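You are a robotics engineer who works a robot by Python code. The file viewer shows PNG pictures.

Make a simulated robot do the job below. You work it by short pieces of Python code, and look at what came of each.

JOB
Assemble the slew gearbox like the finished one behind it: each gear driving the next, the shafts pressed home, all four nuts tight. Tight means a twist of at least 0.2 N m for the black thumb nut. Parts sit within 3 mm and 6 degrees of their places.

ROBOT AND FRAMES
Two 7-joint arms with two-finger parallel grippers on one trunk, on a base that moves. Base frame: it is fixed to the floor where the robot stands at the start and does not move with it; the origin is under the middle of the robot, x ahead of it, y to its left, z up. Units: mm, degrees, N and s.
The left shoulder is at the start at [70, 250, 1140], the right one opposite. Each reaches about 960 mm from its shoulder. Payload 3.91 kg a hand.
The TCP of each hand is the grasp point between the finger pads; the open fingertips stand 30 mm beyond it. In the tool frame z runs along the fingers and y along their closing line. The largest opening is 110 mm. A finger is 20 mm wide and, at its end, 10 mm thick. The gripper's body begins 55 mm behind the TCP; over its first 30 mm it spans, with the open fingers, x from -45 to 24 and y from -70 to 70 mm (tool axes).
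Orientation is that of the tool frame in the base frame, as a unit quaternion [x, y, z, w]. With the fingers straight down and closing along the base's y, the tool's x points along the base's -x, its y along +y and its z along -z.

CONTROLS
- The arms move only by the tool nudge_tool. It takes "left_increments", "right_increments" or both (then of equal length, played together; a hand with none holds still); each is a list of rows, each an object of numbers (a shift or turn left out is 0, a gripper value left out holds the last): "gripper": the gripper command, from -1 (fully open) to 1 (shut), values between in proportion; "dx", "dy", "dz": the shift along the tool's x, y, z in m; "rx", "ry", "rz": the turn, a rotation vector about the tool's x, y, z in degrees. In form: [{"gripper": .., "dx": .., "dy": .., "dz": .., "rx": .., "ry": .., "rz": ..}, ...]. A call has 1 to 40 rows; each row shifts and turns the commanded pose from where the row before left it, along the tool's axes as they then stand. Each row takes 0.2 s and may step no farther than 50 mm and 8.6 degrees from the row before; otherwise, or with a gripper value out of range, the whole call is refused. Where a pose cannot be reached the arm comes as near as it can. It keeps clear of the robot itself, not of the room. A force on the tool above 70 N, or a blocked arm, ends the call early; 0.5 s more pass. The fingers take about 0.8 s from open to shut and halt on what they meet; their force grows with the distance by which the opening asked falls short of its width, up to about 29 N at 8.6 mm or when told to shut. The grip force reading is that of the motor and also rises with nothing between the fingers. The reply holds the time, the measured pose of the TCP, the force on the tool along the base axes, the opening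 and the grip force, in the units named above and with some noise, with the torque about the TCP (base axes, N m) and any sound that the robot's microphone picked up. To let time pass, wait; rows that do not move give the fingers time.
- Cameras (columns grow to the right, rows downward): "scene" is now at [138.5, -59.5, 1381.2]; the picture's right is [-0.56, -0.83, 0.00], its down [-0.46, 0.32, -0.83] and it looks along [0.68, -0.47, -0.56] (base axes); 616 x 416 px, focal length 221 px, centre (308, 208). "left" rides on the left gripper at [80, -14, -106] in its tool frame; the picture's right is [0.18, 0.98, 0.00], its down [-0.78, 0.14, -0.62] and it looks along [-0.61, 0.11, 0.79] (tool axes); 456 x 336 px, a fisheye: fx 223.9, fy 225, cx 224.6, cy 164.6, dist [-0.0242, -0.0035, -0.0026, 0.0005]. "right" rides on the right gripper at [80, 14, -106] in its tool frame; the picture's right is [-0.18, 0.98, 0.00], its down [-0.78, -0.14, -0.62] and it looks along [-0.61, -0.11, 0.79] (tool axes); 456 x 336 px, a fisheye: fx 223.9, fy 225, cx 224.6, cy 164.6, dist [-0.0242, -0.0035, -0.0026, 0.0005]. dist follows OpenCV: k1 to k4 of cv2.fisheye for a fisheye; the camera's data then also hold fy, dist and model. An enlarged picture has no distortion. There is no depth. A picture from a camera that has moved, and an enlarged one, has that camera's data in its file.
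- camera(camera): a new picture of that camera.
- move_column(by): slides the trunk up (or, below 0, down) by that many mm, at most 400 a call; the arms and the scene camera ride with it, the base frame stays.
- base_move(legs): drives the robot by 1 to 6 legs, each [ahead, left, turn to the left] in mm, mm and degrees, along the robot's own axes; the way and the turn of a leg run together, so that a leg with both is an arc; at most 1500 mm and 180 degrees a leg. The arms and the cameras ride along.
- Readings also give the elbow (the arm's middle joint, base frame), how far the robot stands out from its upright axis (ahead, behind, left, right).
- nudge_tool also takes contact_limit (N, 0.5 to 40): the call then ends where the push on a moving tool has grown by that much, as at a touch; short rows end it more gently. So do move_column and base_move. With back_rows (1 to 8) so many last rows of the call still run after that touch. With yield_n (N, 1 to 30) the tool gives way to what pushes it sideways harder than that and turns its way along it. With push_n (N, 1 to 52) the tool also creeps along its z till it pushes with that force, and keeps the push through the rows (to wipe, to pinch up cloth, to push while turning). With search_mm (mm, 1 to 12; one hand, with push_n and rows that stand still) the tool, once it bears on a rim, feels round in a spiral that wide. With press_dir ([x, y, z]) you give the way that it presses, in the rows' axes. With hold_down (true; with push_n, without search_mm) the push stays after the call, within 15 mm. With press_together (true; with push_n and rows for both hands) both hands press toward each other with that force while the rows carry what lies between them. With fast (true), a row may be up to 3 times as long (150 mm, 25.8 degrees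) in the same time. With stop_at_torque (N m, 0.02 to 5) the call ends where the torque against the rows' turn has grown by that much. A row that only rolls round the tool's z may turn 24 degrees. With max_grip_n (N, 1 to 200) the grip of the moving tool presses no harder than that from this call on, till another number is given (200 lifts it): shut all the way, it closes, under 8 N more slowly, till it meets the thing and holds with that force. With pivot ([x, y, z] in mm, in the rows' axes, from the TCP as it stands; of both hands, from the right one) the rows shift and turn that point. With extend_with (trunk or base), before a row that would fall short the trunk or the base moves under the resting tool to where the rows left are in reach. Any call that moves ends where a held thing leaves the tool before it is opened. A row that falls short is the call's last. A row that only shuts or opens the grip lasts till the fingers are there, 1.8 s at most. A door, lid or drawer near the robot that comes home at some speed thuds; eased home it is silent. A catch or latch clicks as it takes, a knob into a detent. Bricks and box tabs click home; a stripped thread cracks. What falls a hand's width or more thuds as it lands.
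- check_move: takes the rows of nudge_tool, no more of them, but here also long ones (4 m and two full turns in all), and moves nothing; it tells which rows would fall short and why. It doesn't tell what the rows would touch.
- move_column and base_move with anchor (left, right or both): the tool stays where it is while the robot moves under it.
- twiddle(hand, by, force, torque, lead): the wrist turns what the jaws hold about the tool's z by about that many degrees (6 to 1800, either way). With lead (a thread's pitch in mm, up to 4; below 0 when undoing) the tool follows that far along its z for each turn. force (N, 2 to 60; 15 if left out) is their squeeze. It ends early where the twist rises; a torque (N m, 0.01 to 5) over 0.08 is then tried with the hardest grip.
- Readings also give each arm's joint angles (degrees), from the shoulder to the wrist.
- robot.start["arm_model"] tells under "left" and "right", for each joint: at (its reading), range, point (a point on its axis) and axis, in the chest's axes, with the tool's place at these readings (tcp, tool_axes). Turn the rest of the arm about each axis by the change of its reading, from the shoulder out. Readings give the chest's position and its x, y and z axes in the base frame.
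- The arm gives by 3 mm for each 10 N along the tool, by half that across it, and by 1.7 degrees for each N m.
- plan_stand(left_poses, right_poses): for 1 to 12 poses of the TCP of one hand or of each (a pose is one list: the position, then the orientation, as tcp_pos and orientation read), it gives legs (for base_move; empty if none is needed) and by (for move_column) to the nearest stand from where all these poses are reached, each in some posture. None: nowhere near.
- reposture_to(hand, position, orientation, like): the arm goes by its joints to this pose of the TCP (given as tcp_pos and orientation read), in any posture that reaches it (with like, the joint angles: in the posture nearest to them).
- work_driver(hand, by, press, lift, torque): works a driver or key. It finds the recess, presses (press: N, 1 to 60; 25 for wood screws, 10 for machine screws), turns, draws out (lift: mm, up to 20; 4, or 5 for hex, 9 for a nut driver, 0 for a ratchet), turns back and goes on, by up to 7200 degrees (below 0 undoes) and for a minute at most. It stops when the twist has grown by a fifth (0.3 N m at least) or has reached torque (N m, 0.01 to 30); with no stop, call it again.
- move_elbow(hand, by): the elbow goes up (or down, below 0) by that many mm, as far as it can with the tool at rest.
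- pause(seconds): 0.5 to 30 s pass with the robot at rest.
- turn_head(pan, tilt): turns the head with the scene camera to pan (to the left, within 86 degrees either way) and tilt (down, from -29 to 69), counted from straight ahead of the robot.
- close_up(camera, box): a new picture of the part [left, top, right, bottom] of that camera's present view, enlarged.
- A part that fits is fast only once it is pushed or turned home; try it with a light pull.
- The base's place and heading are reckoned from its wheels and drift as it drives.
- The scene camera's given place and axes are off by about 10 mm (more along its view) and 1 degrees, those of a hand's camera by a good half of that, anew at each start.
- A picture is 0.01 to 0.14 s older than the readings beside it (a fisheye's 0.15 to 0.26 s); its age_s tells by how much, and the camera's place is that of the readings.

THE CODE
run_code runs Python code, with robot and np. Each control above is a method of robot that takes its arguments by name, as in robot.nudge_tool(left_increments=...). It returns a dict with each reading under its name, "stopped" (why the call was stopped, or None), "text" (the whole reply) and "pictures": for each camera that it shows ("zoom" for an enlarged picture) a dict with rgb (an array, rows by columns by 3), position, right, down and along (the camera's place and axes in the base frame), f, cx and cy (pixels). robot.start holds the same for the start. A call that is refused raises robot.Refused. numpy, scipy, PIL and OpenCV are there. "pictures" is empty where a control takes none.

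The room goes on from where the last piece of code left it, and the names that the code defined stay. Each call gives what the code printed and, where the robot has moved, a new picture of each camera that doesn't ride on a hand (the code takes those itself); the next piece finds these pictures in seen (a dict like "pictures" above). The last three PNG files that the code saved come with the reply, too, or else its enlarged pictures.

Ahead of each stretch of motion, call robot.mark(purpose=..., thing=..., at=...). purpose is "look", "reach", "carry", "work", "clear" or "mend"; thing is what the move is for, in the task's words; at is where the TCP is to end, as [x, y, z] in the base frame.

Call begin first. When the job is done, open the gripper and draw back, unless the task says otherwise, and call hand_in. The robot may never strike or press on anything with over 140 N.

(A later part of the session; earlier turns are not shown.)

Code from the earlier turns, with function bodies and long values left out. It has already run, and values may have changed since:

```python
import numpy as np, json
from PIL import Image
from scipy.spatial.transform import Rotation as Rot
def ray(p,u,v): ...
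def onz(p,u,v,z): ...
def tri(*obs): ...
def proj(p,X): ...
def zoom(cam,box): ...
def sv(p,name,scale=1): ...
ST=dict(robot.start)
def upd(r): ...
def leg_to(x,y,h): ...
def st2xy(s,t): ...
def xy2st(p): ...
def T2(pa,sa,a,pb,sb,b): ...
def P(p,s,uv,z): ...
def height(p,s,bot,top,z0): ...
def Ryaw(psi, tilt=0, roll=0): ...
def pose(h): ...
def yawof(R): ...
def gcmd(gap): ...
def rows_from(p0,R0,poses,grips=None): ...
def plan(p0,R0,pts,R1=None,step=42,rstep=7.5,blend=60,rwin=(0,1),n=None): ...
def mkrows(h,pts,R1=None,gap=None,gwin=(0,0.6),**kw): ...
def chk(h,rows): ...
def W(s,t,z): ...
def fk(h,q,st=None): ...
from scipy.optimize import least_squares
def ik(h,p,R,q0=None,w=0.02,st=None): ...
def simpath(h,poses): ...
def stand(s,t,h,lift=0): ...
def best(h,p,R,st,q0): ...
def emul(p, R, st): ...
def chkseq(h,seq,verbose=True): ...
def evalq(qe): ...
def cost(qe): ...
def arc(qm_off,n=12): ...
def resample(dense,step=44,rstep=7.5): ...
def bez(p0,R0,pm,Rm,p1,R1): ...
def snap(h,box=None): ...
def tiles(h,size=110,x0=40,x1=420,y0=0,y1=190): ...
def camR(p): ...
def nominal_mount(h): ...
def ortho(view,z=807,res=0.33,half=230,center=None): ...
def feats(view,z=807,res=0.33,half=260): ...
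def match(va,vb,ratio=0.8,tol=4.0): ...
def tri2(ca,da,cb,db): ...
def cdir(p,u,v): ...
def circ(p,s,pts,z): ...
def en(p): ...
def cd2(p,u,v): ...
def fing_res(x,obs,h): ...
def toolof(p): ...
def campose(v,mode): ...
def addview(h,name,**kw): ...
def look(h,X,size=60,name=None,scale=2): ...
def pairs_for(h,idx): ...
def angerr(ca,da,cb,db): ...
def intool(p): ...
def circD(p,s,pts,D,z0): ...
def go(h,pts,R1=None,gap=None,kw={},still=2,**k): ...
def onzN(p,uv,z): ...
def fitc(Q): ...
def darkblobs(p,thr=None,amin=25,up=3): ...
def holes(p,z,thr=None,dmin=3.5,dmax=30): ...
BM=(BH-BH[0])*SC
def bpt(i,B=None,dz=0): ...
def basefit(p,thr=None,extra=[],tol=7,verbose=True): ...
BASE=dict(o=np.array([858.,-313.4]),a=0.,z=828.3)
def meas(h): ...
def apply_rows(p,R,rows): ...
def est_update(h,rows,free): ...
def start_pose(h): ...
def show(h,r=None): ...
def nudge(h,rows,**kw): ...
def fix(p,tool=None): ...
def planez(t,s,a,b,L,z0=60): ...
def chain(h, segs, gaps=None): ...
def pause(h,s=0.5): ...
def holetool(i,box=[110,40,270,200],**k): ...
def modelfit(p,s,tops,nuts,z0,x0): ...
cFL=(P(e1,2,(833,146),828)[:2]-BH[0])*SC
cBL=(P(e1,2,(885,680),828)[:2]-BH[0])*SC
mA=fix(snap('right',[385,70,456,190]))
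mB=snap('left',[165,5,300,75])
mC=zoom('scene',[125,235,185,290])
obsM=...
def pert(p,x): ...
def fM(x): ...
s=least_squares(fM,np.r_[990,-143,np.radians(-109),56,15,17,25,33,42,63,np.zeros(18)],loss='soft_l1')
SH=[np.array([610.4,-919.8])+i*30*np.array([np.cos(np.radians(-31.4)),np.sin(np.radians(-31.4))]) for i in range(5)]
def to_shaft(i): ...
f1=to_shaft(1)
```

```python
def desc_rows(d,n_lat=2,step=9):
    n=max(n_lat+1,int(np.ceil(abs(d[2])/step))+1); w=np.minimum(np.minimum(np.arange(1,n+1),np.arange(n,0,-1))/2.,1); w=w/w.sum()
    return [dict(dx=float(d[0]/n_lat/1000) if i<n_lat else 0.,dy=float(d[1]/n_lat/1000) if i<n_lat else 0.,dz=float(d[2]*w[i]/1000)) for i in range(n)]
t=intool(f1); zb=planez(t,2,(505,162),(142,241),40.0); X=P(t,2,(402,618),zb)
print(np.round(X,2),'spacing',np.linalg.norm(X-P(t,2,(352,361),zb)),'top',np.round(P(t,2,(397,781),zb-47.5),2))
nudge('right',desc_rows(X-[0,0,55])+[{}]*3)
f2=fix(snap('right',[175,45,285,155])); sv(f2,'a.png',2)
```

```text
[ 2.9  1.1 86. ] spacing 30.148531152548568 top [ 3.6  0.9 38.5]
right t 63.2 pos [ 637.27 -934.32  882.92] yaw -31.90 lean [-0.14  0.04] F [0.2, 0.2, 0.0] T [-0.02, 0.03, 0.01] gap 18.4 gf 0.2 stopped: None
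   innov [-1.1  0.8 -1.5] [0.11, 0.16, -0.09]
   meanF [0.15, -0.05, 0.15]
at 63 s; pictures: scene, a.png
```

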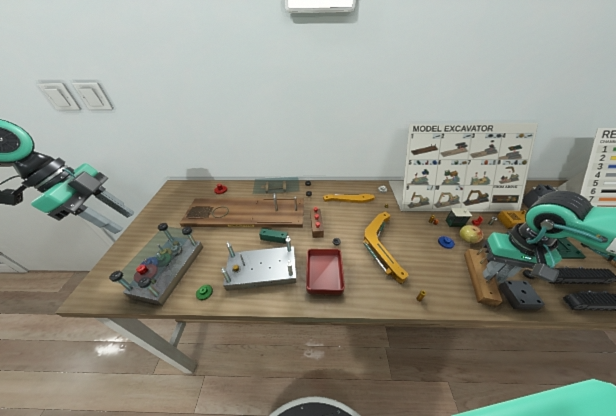

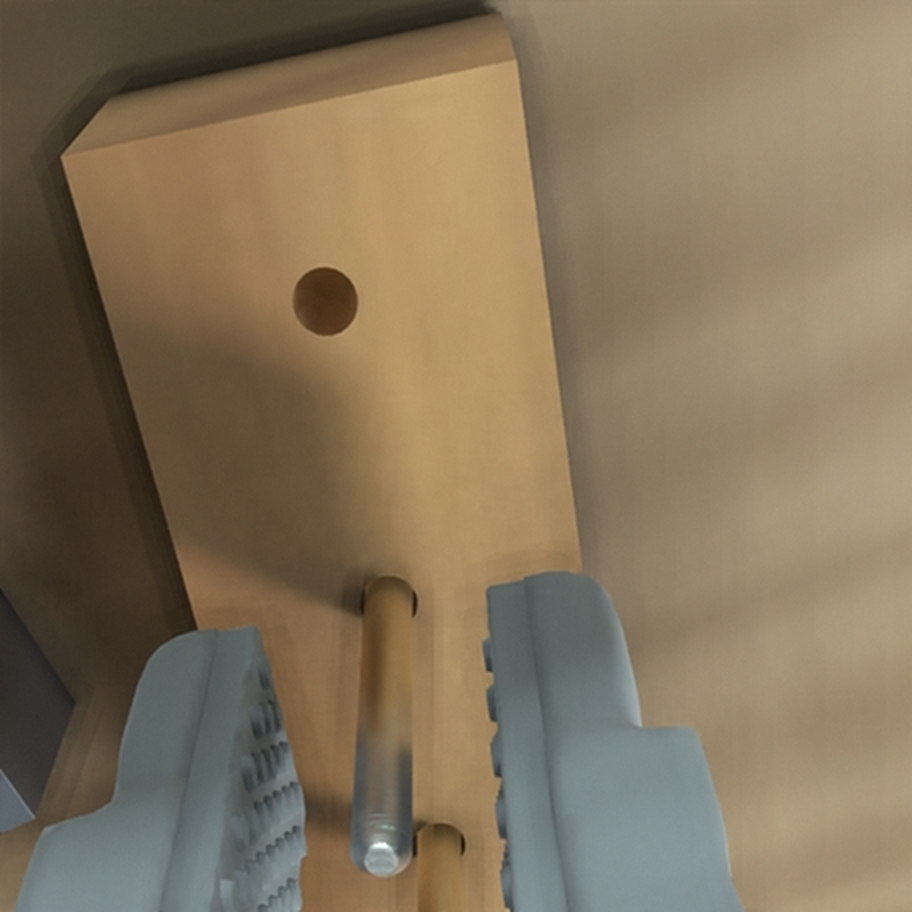

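```python
t=intool(f2); zb=planez(t,2,(516,59),(61,156),40.0); X=P(t,2,(389,603),zb); Xt=P(t,2,(380,859),zb-47.5)
print(np.round(X,2),np.round(Xt,2))
def grip_carry(i,X,Xt,hover=8):
    global TIPZ
    y=(X[1]+Xt[1])/2
    rows=([dict(dy=float(y/1000)),{}] if abs(y)>0.9 else [])+[dict(gripper=1.0),{}]
    nudge('right',rows); TIPZ=X[2]+22.9
    h=bpt(i); robot.mark(purpose='carry',thing='shaft %d into its hole in the base'%i,at=[float(h[0]),float(h[1]),892])
    p,R=start_pose('right')
    go('right',[p+[0,0,102],[h[0],h[1],988],[h[0],h[1],BASE['z']+TIPZ+hover+2]],Ryaw(-10),blend=35,rwin=(0.15,0.85),still=4)
    f=fix(snap('right',[190,60,262,132])); sv(f,'a.png',2)
    f4=fix(snap('right',[125,20,325,200])); sv(f4,'b.png',2)
    B=basefit(f4); p,R=start_pose('right'); tg=R.inv().apply(bpt(i,B)-p); print('hole in tool',np.round(tg,2),'tipz',TIPZ)
    return f,f4,tg
f5,f4,tg=grip_carry(2,X,Xt)
```

```text
[-1.5 -0.7 54.7] [-1.2 -1.   7.2]
right t 64.0 pos [ 636.94 -934.18  882.63] yaw -31.88 lean [-0.2   0.04] F [0.1, -0.3, -0.7] T [0.04, 0.03, 0.0] gap 3.2 gf 29.6 stopped: None
   innov [-0.7  0.3 -0.6] [0.08, 0.14, -0.05]
   meanF [-0.17, 0.26, -0.25]
right t 69.7 pos [ 846.02 -354.65  916.  ] yaw -10.01 lean [ 0.02 -0.11] F [0.6, 0.0, -0.5] T [0.0, -0.01, -0.02] gap 3.2 gf 28.5 stopped: None
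   innov [-2.2 -0.6  0.3] [0.31, -0.12, 0.02]
   meanF [0.21, 0.21, -0.14]
base fit 2 pts [ 858.11 -314.2 ] ang 0.01 z 828.08 res 0.00
hole in tool [-1.2 -0.1 87.9] tipz 77.55601801148663
at 70 s; pictures: scene, a.png, b.png
```

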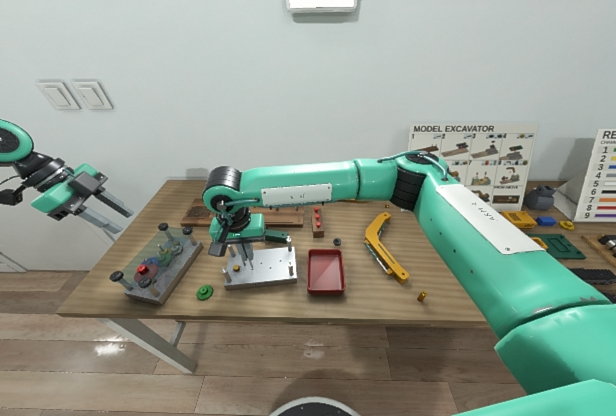

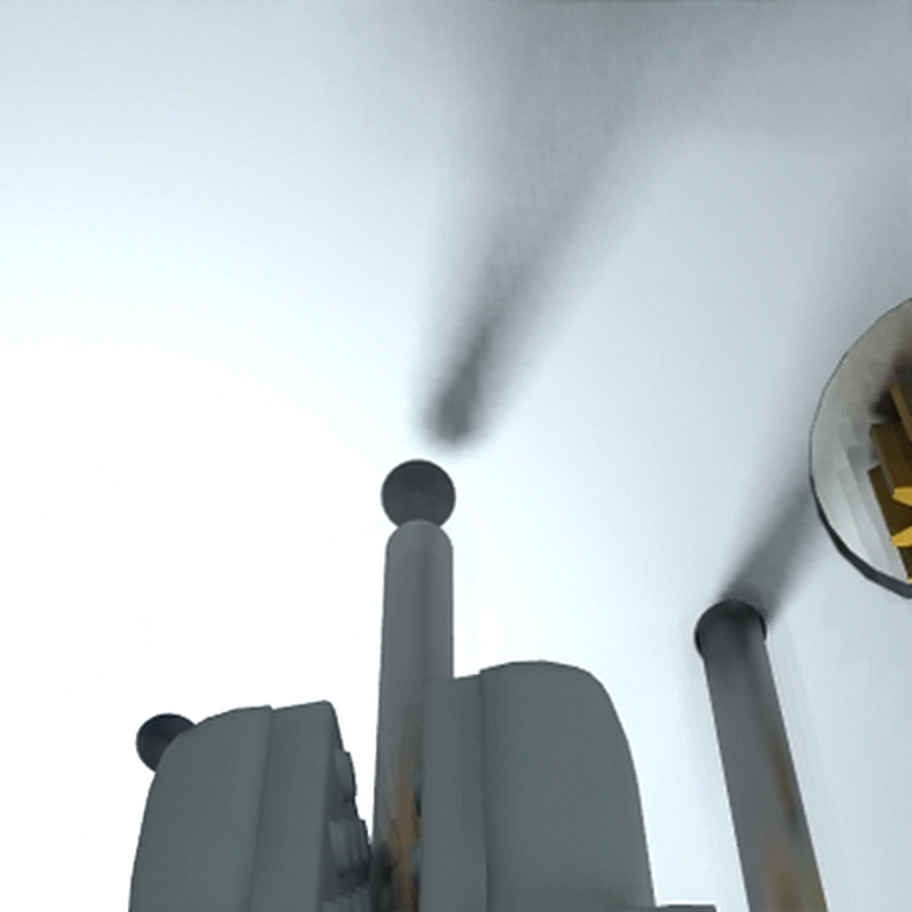

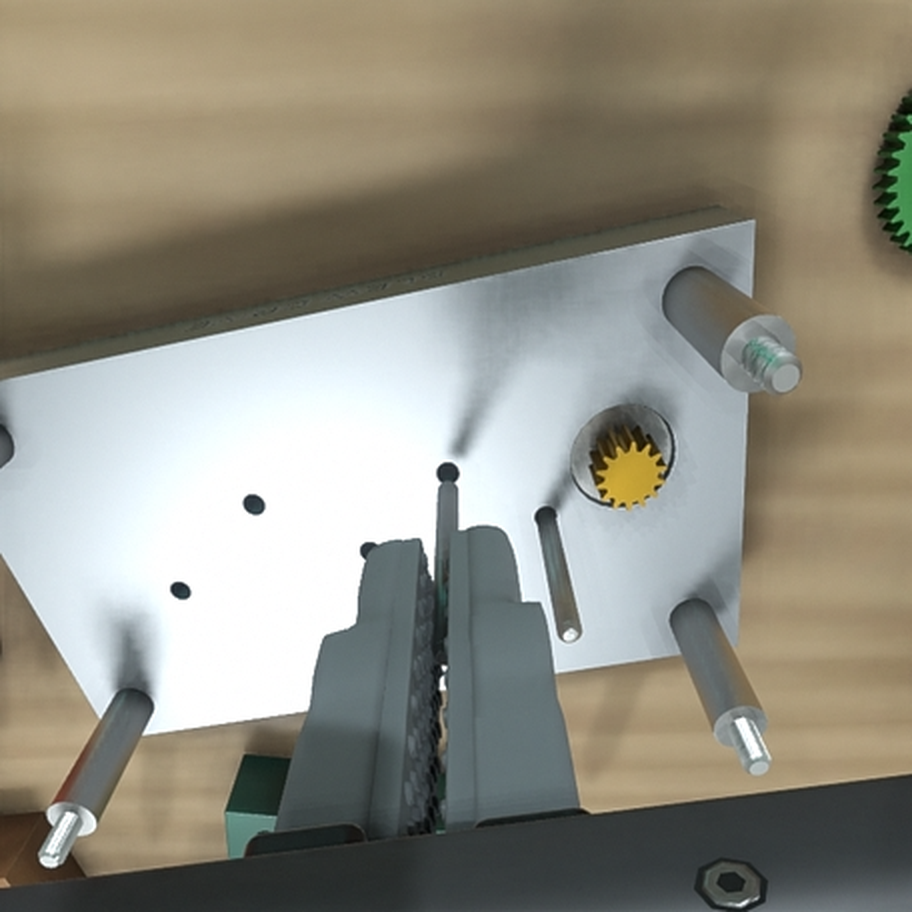

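```python
def un(uv,s=2): return (np.array(uv,float)+.5)/s-.5
def insert_shaft(i,f5,f4,hole_uv,tip_uv,extra):
    ex=[(m,0,un(uv)) for m,uv in extra]
    B=basefit(f4,extra=ex); p,R=start_pose('right'); tg=R.inv().apply(bpt(i,B)-p)
    t=intool(f5); Hh=P(t,2,hole_uv,tg[2]); Tp=P(t,2,tip_uv,TIPZ-1)
    d=Hh-Tp; gapz=tg[2]-TIPZ; print('hole',np.round(tg,2),np.round(Hh,2),'tip',np.round(Tp,2),'gap %.1f'%gapz)
    rows=[dict(dx=d[0]/1000,dy=d[1]/1000,dz=(gapz-5)/1000),dict(dz=0.002),dict(dz=0.002),dict(dz=0.002)]+[dict(dz=0.004)]*3+[dict(dz=0.002)]*4
    robot.mark(purpose='work',thing='press shaft %d home'%i,at=[float(bpt(i)[0]),float(bpt(i)[1]),892])
    r=nudge('right',rows,contact_limit=14); print('went down %.1f, home at %.1f'%(p[2]-start_pose('right')[0][2],gapz+14))
    return r
r=insert_shaft(2,f5,f4,(418,495),(419,553),[(cFL,(755,220)),(BM[2],(447,471)),(BM[1],(546,515))])
f6=fix(snap('right',[150,60,310,200])); sv(f6,'a.png',2)
```

```text
base fit 5 pts [ 858.03 -314.14] ang 0.02 z 827.99 res 0.36
hole [-1.1 -0.1 88. ] [-1.3 -0.1 88. ] tip [-1.3  0.1 76.6] gap 10.5
right t 71.6 pos [ 847.08 -353.93  906.53] yaw -9.97 lean [ 0.01 -0.32] F [0.6, 0.2, -0.6] T [-0.01, 0.02, -0.02] gap 3.2 gf 29.2 stopped: stopped in row 7 (right hand): the force on the tool changed by as much as was asked; the commanded pose now lies on the row's line, as far along as the tool got
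   >> ["stopped in row 7 (right hand): the force on the tool changed by as much as was asked; the commanded pose now lies on the row's line, as far along as the tool got"]
went down 9.5, home at 24.5
at 72 s; pictures: scene, a.png
```

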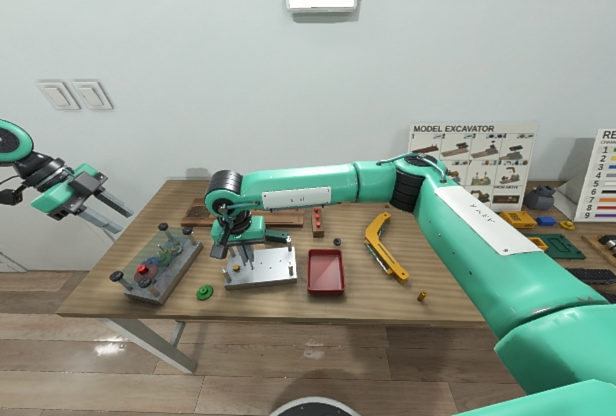

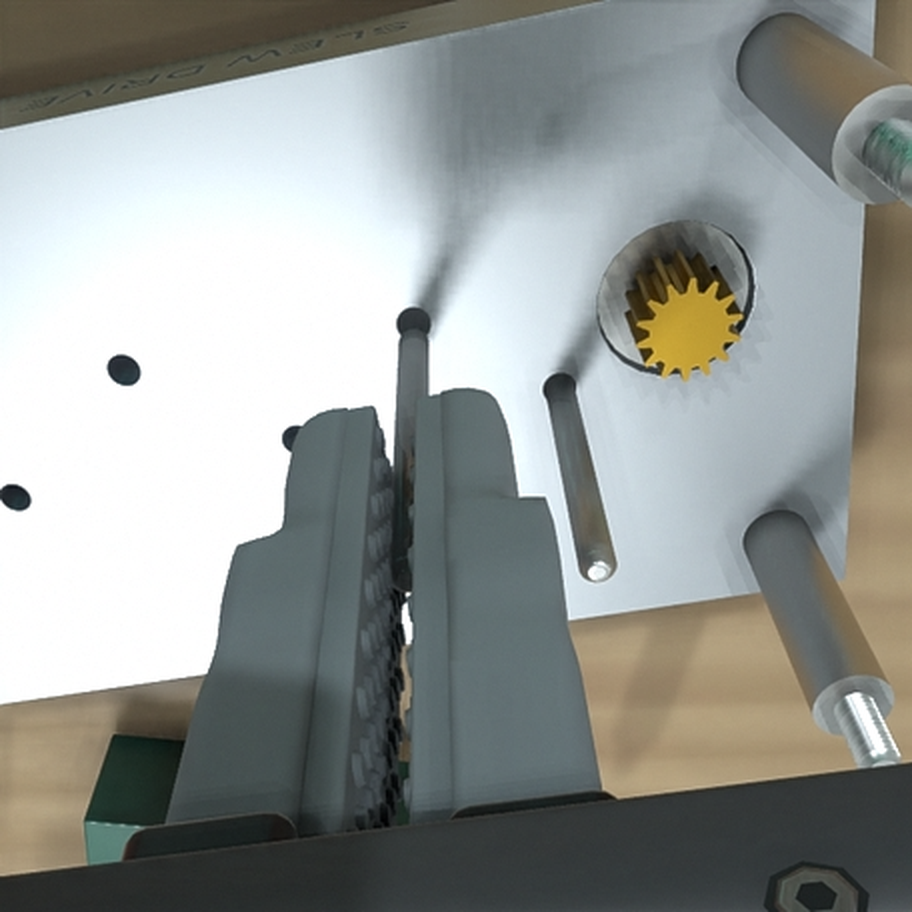

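```python
pause('right',0.5); print(ST['right_force'])
f5b=fix(snap('right',[190,60,262,132])); f5c=fix(snap('right',[190,110,262,182]))
Image.fromarray(np.vstack([en(f5b)[300:],en(f5c)[:700]])).save('a.png')
tg,B=holetool(2,[125,20,325,200]); print(np.round(tg,2))
```

```text
[-0.4, 0.9, 0.4]
[ 0.5  1.  77.2]
at 72 s; pictures: scene, a.png
```

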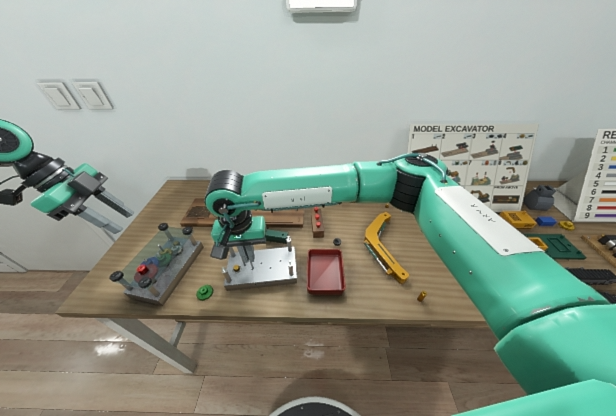

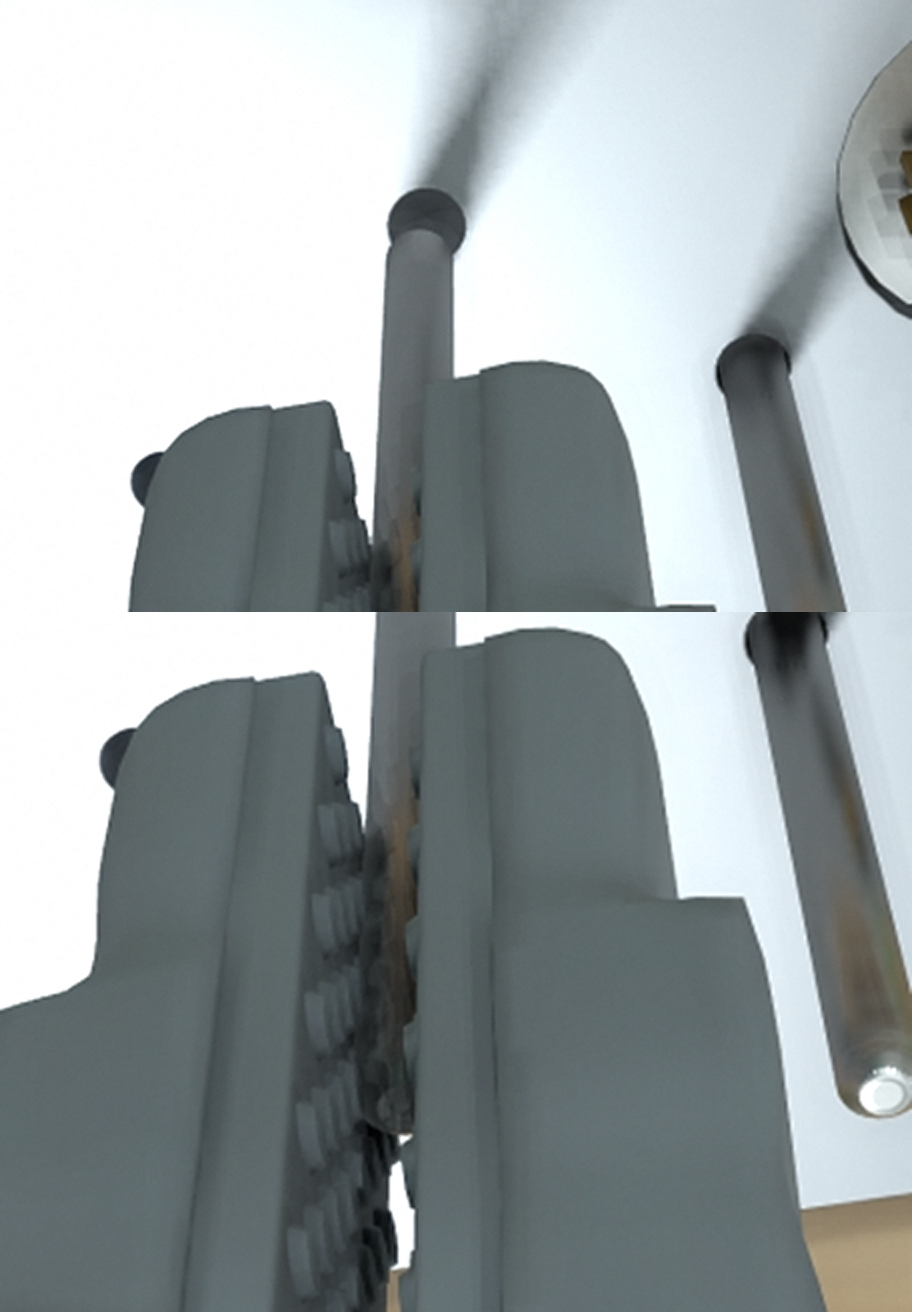

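```python
t=intool(f5b); Hh=P(t,2,(426,526),tg[2]); Tp=P(t,2,(419,563),tg[2]-1.2); d=Hh-Tp; print(np.round(Hh,2),np.round(Tp,2))
p=start_pose('right')[0]
nudge('right',[dict(dz=-0.0015),dict(dx=d[0]/1000,dy=d[1]/1000),{},{},{}])
f5b=fix(snap('right',[190,60,262,132])); sv(f5b,'a.png',2)
tg,B=holetool(2,[125,20,325,200]); print(np.round(tg,2))
```

```text
[ 0.4  0.9 77.2] [-1.8 -0.  76. ]
right t 73.8 pos [ 844.56 -353.56  908.34] yaw -9.98 lean [ 0.04 -0.34] F [-0.5, 0.3, -0.1] T [-0.01, -0.04, 0.01] gap 3.2 gf 29.2 stopped: None
   innov [-0.5  0.   1.1] [0.01, -0.05, -0.01]
   meanF [0.07, -0.03, -0.15]
[-2.3  0.3 78.7]
at 74 s; pictures: scene, a.png
```

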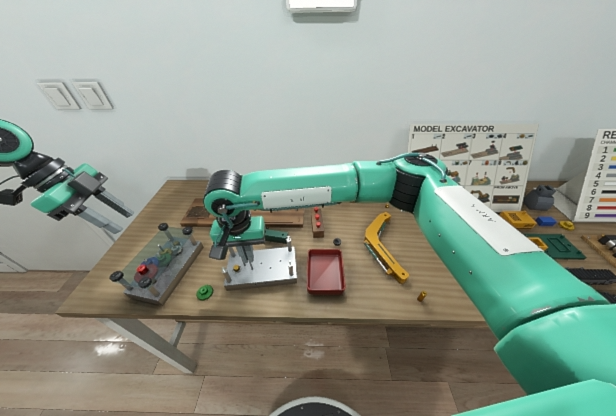

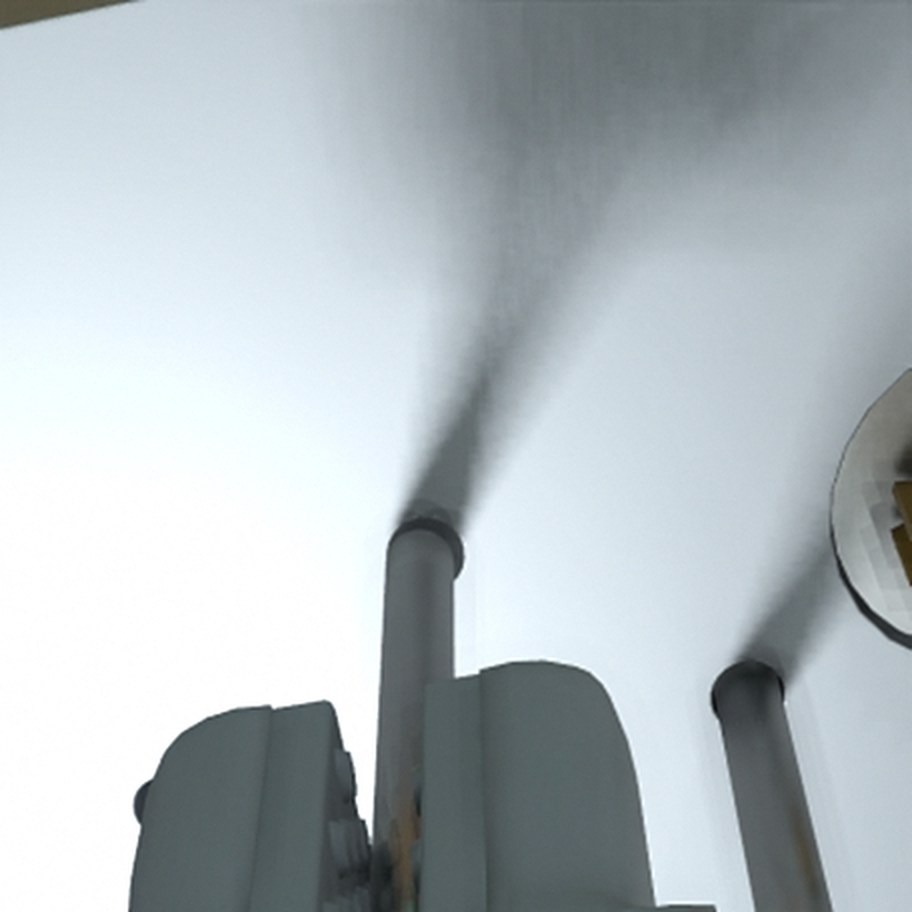

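```python
p=start_pose('right')[0]
r=nudge('right',[dict(dx=-0.0003,dy=0.0003,dz=0.002),dict(dz=0.002)]+[dict(dz=0.004)]*3+[dict(dz=0.002)]*5,contact_limit=14); print('went down',p[2]-start_pose('right')[0][2])
tg,B=holetool(2,[125,20,325,200]); print(np.round(tg,2))
```

```text
right t 76.6 pos [ 845.56 -353.08  890.17] yaw -9.98 lean [ 0.06 -0.23] F [1.4, -0.5, -0.1] T [0.04, 0.0, 0.0] gap 3.2 gf 29.2 stopped: stopped in row 10 (right hand): the force on the tool changed by as much as was asked; the commanded pose now lies on the row's line, as far along as the tool got
   >> ['heard: snap', "stopped in row 10 (right hand): the force on the tool changed by as much as was asked; the commanded pose now lies on the row's line, as far along as the tool got"]
went down 18.161982873729926
[-1.5 -0.1 61.6]
at 77 s; pictures: scene, 345_zoom.png
```

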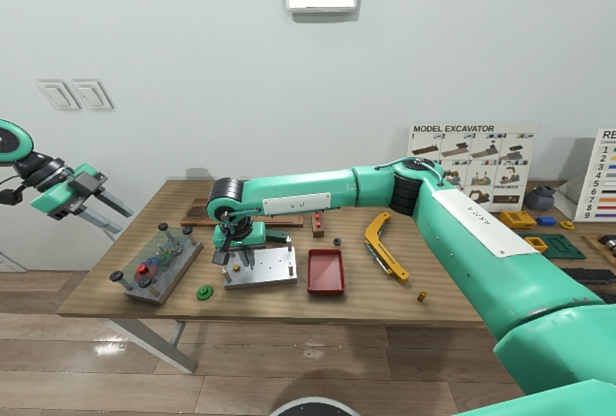

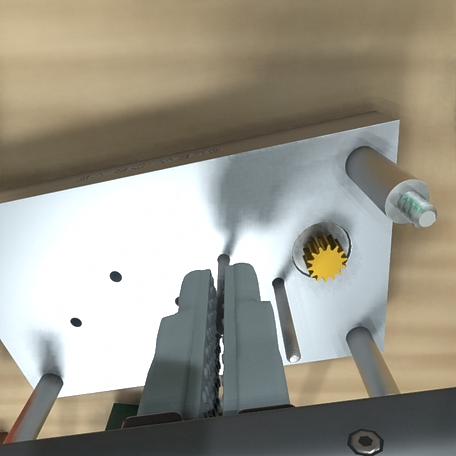

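```python
def release(h,thing,gap,dz=0.):
    p=start_pose(h)[0]; robot.mark(purpose='clear',thing=thing,at=[float(p[0]),float(p[1]),float(p[2]+55)])
    nudge(h,[dict(gripper=gcmd(gap),dz=dz/1000) if dz else dict(gripper=gcmd(gap))])
release('right','shaft 2',14)
f1=to_shaft(2)
s8=zoom('scene',[222,238,282,278]); sv(s8,'b.png',1.3)
```

```text
right t 77.2 pos [ 844.51 -353.64  890.16] yaw -9.97 lean [ 0.03 -0.26] F [0.3, 1.2, -0.9] T [0.01, -0.01, -0.02] gap 13.5 gf 0.0 stopped: None
   innov [-2.1 -1.1 -0. ] [0.11, 0.09, -0.04]
   meanF [0.68, -0.2, -0.16]
right t 82.7 pos [ 662.92 -951.48  913.42] yaw -31.87 lean [0.01 0.09] F [0.0, 1.5, -0.2] T [0.0, 0.0, -0.02] gap 17.6 gf 0.1 stopped: None
   innov [ 1.5 -0.5 -3. ] [-0.23, 0.11, -0.36]
   meanF [-0.09, -0.09, -0.37]
at 83 s; pictures: scene, a.png, b.png
```

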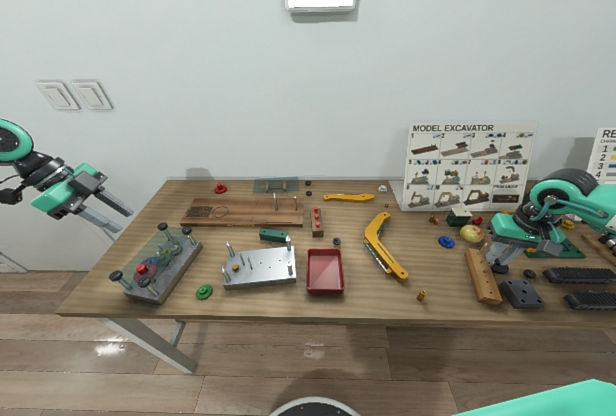

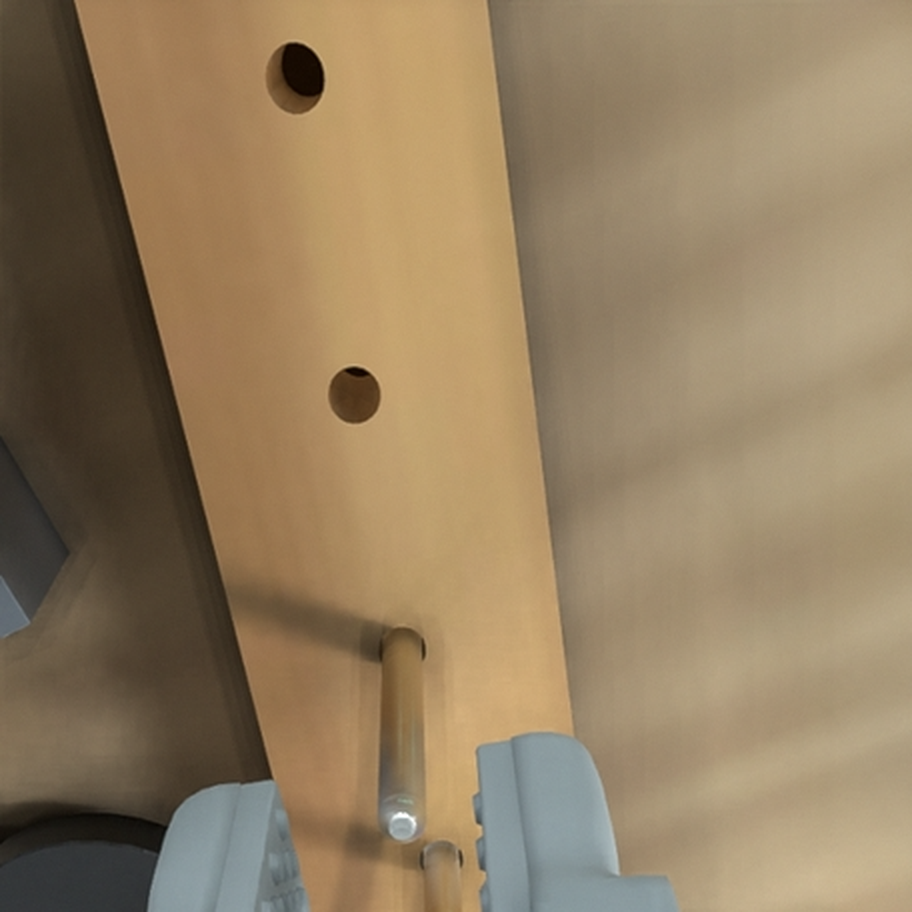

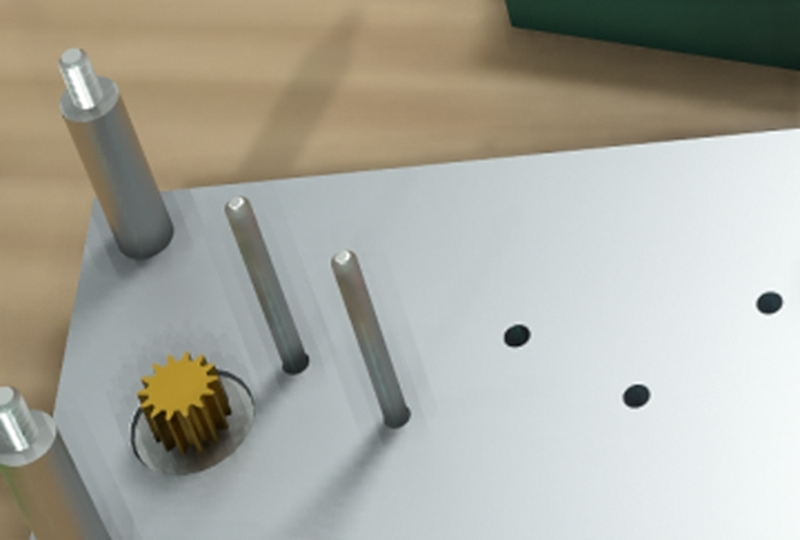

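```python
t=intool(f1); zb=planez(t,2,(296,78),(403,650),60.25); X=P(t,2,(403,650),zb)
print(np.round(X,2),'top',np.round(P(t,2,(402,824),zb-47.5),2))
nudge('right',desc_rows(X-[1.0,0.6,55])+[{}]*3)
f2=fix(snap('right',[175,45,285,155])); sv(f2,'a.png',2)
```

```text
[ 0.   0.8 82.8] top [ 0.3  0.8 35.3]
right t 84.3 pos [ 663.48 -952.24  885.13] yaw -31.81 lean [0.02 0.15] F [-0.3, -0.8, 0.5] T [-0.02, 0.0, 0.0] gap 17.6 gf 0.0 stopped: None
   innov [-0.7 -0.8 -0.9] [-0.16, 0.07, -0.18]
   meanF [0.08, -0.15, -0.17]
at 84 s; pictures: scene, a.png
```

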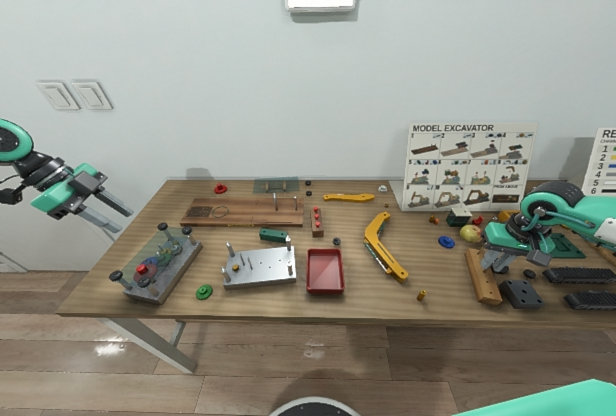

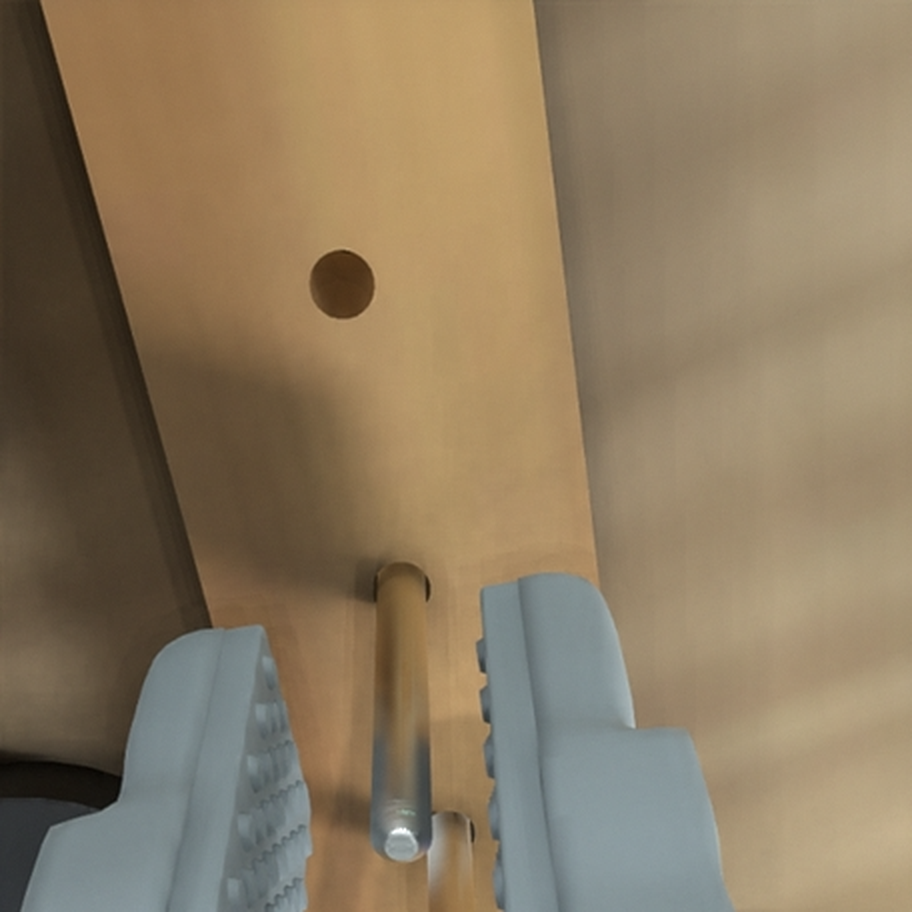

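```python
def go2(h,pts,R1,slow=(6,4,3,2),still=4,gap=None,**k):
    tot=sum(slow); pts=[np.array(q,float) for q in pts]; pts[-1]=pts[-1]+[0,0,tot]
    rows=mkrows(h,pts,R1,gap,**k); dn=R1.inv().apply([0,0,-1.])
    rows+=[dict(dx=float(dn[0]*s_/1000),dy=float(dn[1]*s_/1000),dz=float(dn[2]*s_/1000)) for s_ in slow]+[{}]*still
    assert len(rows)<=40,len(rows)
    r=robot.check_move(**{h+'_increments':rows})
    if not r['text'].startswith('every'): print('NOT MOVED:',r['text']); return None
    return nudge(h,rows)
def grip_carry(i,X,Xt,hover=5):
    global TIPZ
    y=(X[1]+Xt[1])/2
    rows=([dict(dy=float(y/1000)),{}] if abs(y)>1.0 else [])+[dict(gripper=1.0),{}]
    nudge('right',rows); TIPZ=X[2]+22.9
    h=bpt(i); robot.mark(purpose='carry',thing='shaft %d into its hole in the base'%i,at=[float(h[0]),float(h[1]),892])
    p,R=start_pose('right'); h=h+[1.0,0,0]
    go2('right',[p+[0,0,102],[h[0],h[1],988],[h[0],h[1],BASE['z']+TIPZ+hover+1]],Ryaw(-10),blend=35,rwin=(0.15,0.85))
    f=fix(snap('right',[190,60,262,132])); sv(f,'a.png',2)
    f4=fix(snap('right',[125,0,365,200])); sv(f4,'b.png',2)
    return f,f4
t=intool(f2); zb=planez(t,2,(342,284),(402,589),30.13); X=P(t,2,(402,589),zb); Xt=P(t,2,(401,845),zb-47.5)
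print(np.round(X,2),np.round(Xt,2))
f5,f4=grip_carry(3,X,Xt)
```

```text
[-0.1  0.9 54.4] [-0.   0.9  6.9]
right t 85.1 pos [ 662.46 -952.13  883.24] yaw -31.77 lean [0.   0.23] F [-0.1, -0.3, 0.2] T [0.01, 0.02, 0.0] gap 3.4 gf 29.0 stopped: None
   innov [-1.2  0.1 -2.2] [-0.17, 0.16, -0.13]
   meanF [0.24, 0.12, 0.18]
right t 91.6 pos [ 861.16 -380.67  911.82] yaw -10.10 lean [-0.04 -0.05] F [-0.5, 0.0, -0.5] T [0.03, -0.01, 0.01] gap 3.4 gf 28.9 stopped: None
   innov [ 1.1 -0.1  0.4] [0.16, 0.08, 0.28]
   meanF [-0.04, 0.08, -0.06]
at 92 s; pictures: scene, a.png, b.png
```

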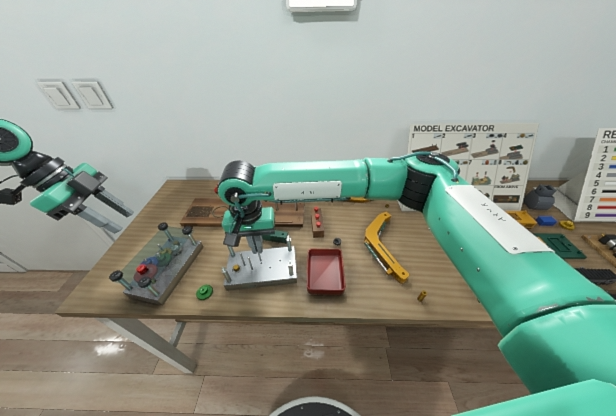

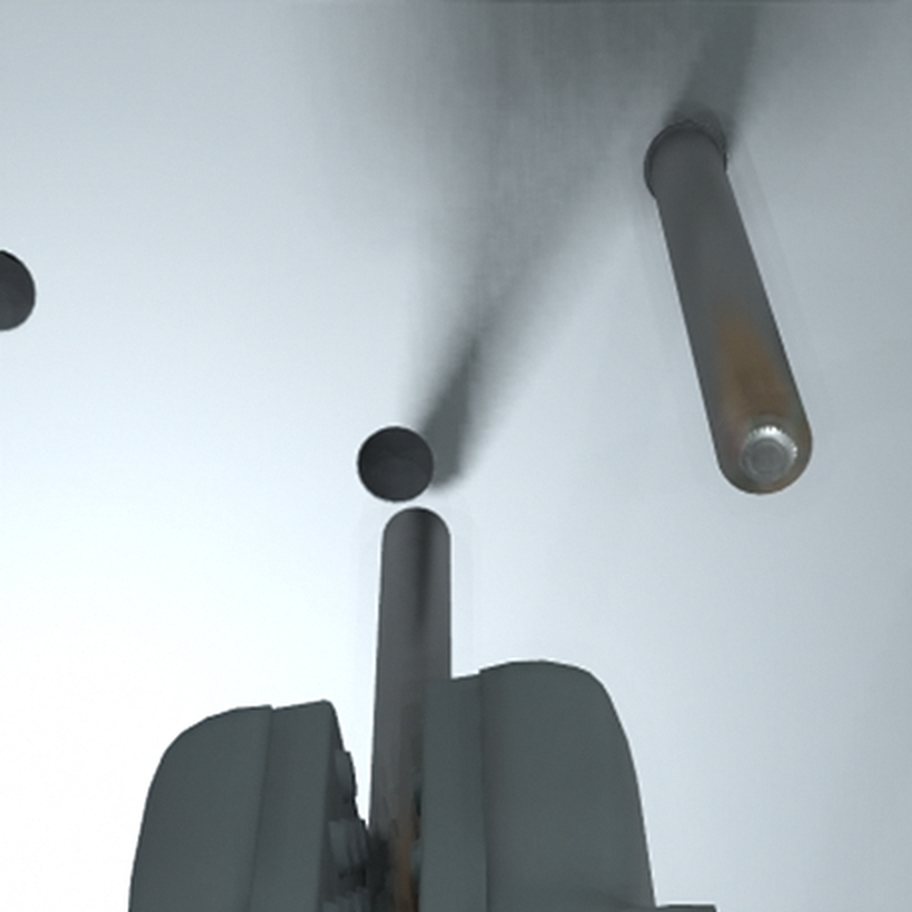

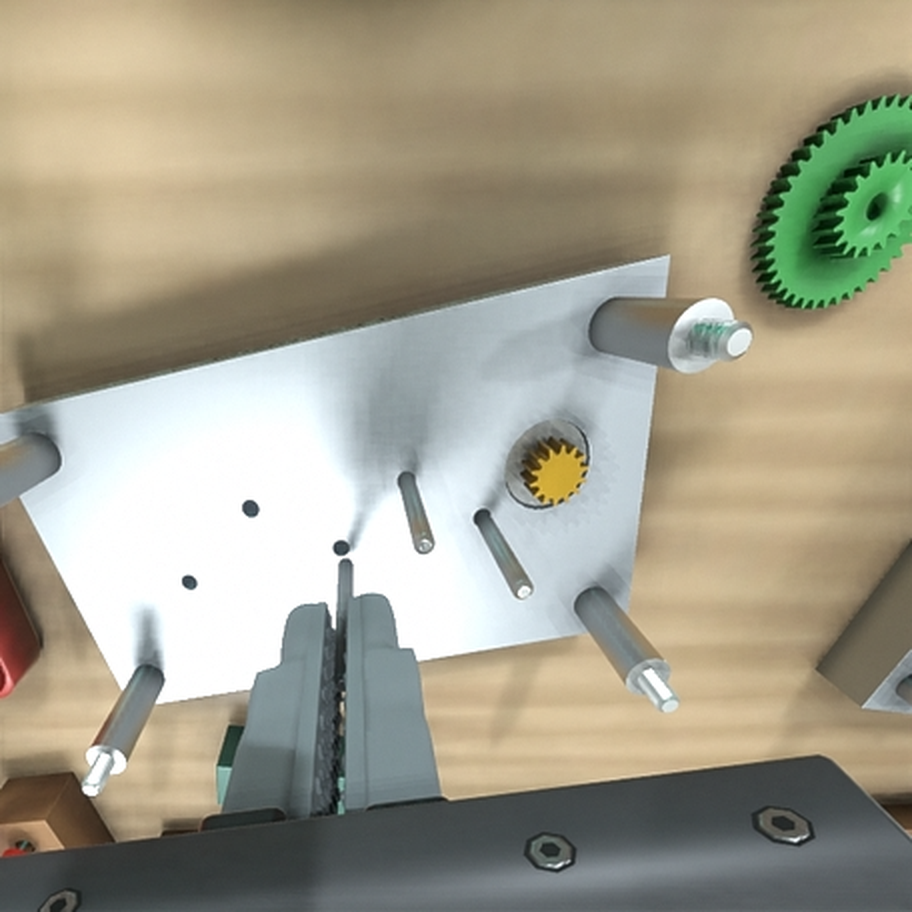

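```python
def approach_hole(i,f5,f4,hole_uv,tip_uv,extra,to=2.5):
    global TP
    ex=[(m,0,un(uv)) for m,uv in extra]
    B=basefit(f4,extra=ex); p,R=start_pose('right'); tg=R.inv().apply(bpt(i,B)-p)
    t=intool(f5); Hh=P(t,2,hole_uv,tg[2]); TP=P(t,2,tip_uv,TIPZ-1)
    d=Hh-TP; gapz=tg[2]-TIPZ; print('hole',np.round(tg,2),np.round(Hh,2),'tip',np.round(TP,2),'gap %.1f'%gapz)
    dz=max(0.5,gapz-to)
    nudge('right',[dict(dx=d[0]/1000,dy=d[1]/1000,dz=dz/2000),dict(dz=dz/2000),{},{},{}])
    f=fix(snap('right',[190,60,262,132])); sv(f,'a.png',2)
    f4=fix(snap('right',[125,0,365,200])); sv(f4,'b.png',2)
    return f,f4,tg[2]-dz
f5,f4,zpl=approach_hole(3,f5,f4,(396,464),(416,541),[(cFL,(669,255)),(BM[2],(406,479)),(BM[1],(482,516)),(BM[3],(341,547))])
```

```text
base fit 7 pts [ 856. -314.] ang 0.29 z 827.66 res 0.25
hole [ 3.  -1.  84.2] [ 2.8 -1.  84.2] tip [-0.2  0.  76.3] gap 6.9
right t 92.7 pos [ 858.87 -381.24  907.23] yaw -10.15 lean [-0.09 -0.09] F [0.0, -0.1, 0.1] T [-0.02, 0.01, -0.04] gap 3.4 gf 29.1 stopped: None
   innov [ 1.7 -0.2 -0.5] [0.15, 0.12, 0.16]
   meanF [-0.09, -0.28, 0.22]
at 93 s; pictures: scene, a.png, b.png
```

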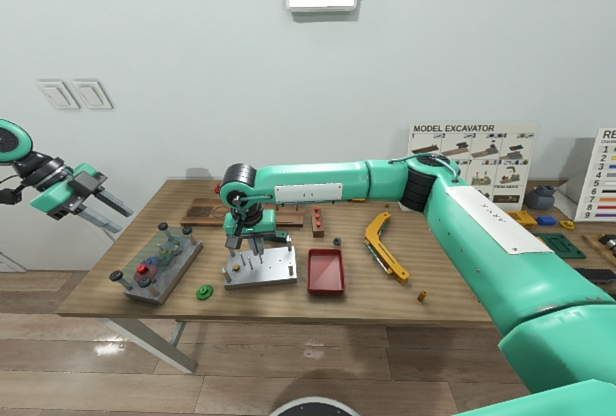

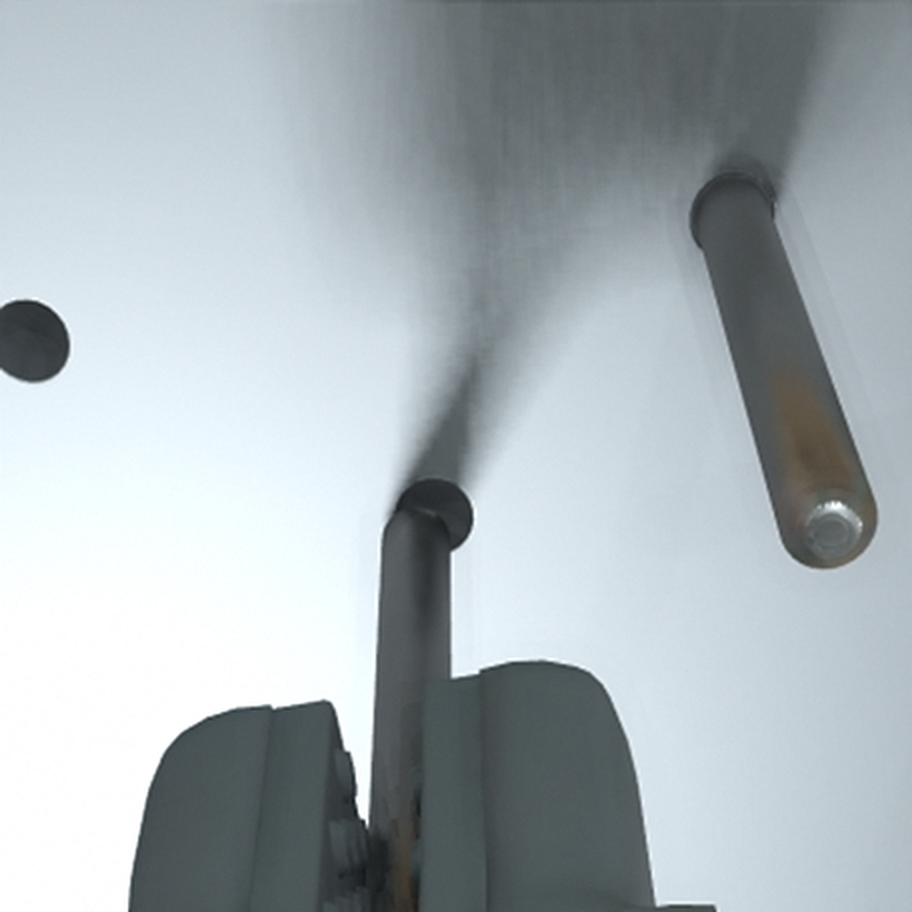

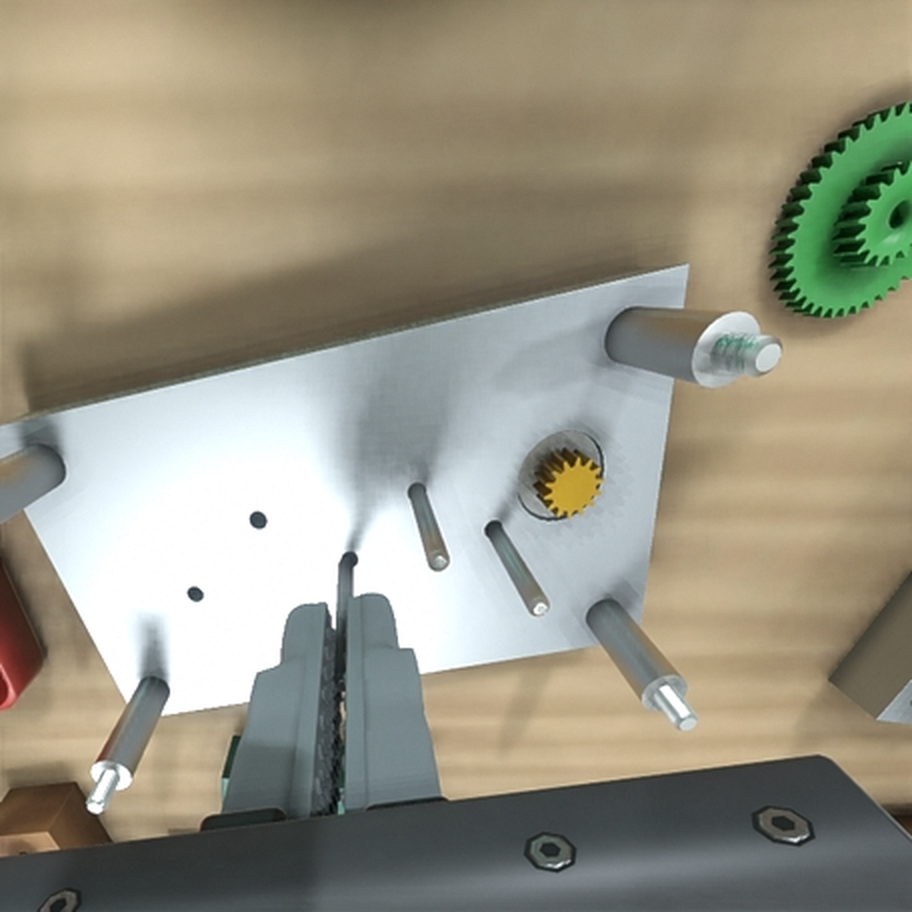

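```python
def press_in(i,f5,f4,hole_uv,extra,bias=(0,0)):
    ex=[(m,0,un(uv)) for m,uv in extra]
    B=basefit(f4,extra=ex); p,R=start_pose('right'); tg=R.inv().apply(bpt(i,B)-p)
    Hh=P(intool(f5),2,hole_uv,tg[2]); d=Hh-TP; gapz=tg[2]-TIPZ; print('hole',np.round(Hh,2),'d',np.round(d,2),'gap %.1f'%gapz)
    robot.mark(purpose='work',thing='press shaft %d home'%i,at=[float(bpt(i)[0]),float(bpt(i)[1]),892])
    rows=[dict(dx=(d[0]+bias[0])/1000,dy=(d[1]+bias[1])/1000,dz=max(0,gapz-2.5)/1000),dict(dz=0.002),dict(dz=0.002)]+[dict(dz=0.004)]*3+[dict(dz=0.002)]*5
    r=nudge('right',rows,contact_limit=14); print('went down %.1f, home at %.1f'%(p[2]-start_pose('right')[0][2],gapz+14))
    return 'snap' in r['text']
ok=press_in(3,f5,f4,(435,516),[(cFL,(689,264)),(BM[2],(417,490)),(BM[1],(493,528))])
if ok:
    release('right','shaft 3',14); f1=to_shaft(3)
    s8=zoom('scene',[222,238,282,278]); sv(s8,'b.png',1.3)
else:
    pause('right'); f5=fix(snap('right',[190,60,262,132])); sv(f5,'a.png',2)
```

```text
base fit 5 pts [ 856.48 -312.58] ang 0.17 z 828.63 res 0.32
hole [ 0.5  1.6 78.6] d [0.7 1.5 2.3] gap 1.3
right t 95.5 pos [ 858.72 -380.38  891.68] yaw -10.30 lean [ 0.   -0.19] F [-0.1, -2.8, -0.1] T [-0.04, -0.03, 0.01] gap 3.4 gf 29.2 stopped: stopped in row 11 (right hand): the force on the tool changed by as much as was asked; the commanded pose now lies on the row's line, as far along as the tool got
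   >> ['heard: snap', "stopped in row 11 (right hand): the force on the tool changed by as much as was asked; the commanded pose now lies on the row's line, as far along as the tool got"]
went down 15.6, home at 15.3
right t 96.2 pos [ 859.12 -379.46  891.27] yaw -10.29 lean [-0.04 -0.2 ] F [-0.1, 0.2, 0.3] T [-0.03, -0.02, 0.0] gap 13.8 gf 0.1 stopped: None
   innov [ 0.8  1.8 -0.8] [0.03, 0.13, -0.03]
   meanF [-0.02, -0.37, 0.13]
right t 101.4 pos [ 688.28 -965.79  913.12] yaw -31.85 lean [0.   0.03] F [-0.4, -0.3, -0.3] T [-0.03, 0.0, -0.01] gap 17.6 gf 0.0 stopped: None
   innov [ 1.3  1.1 -3.4] [-0.08, 0.04, -0.44]
   meanF [-0.12, -0.21, -0.44]
at 101 s; pictures: scene, a.png, b.png
```

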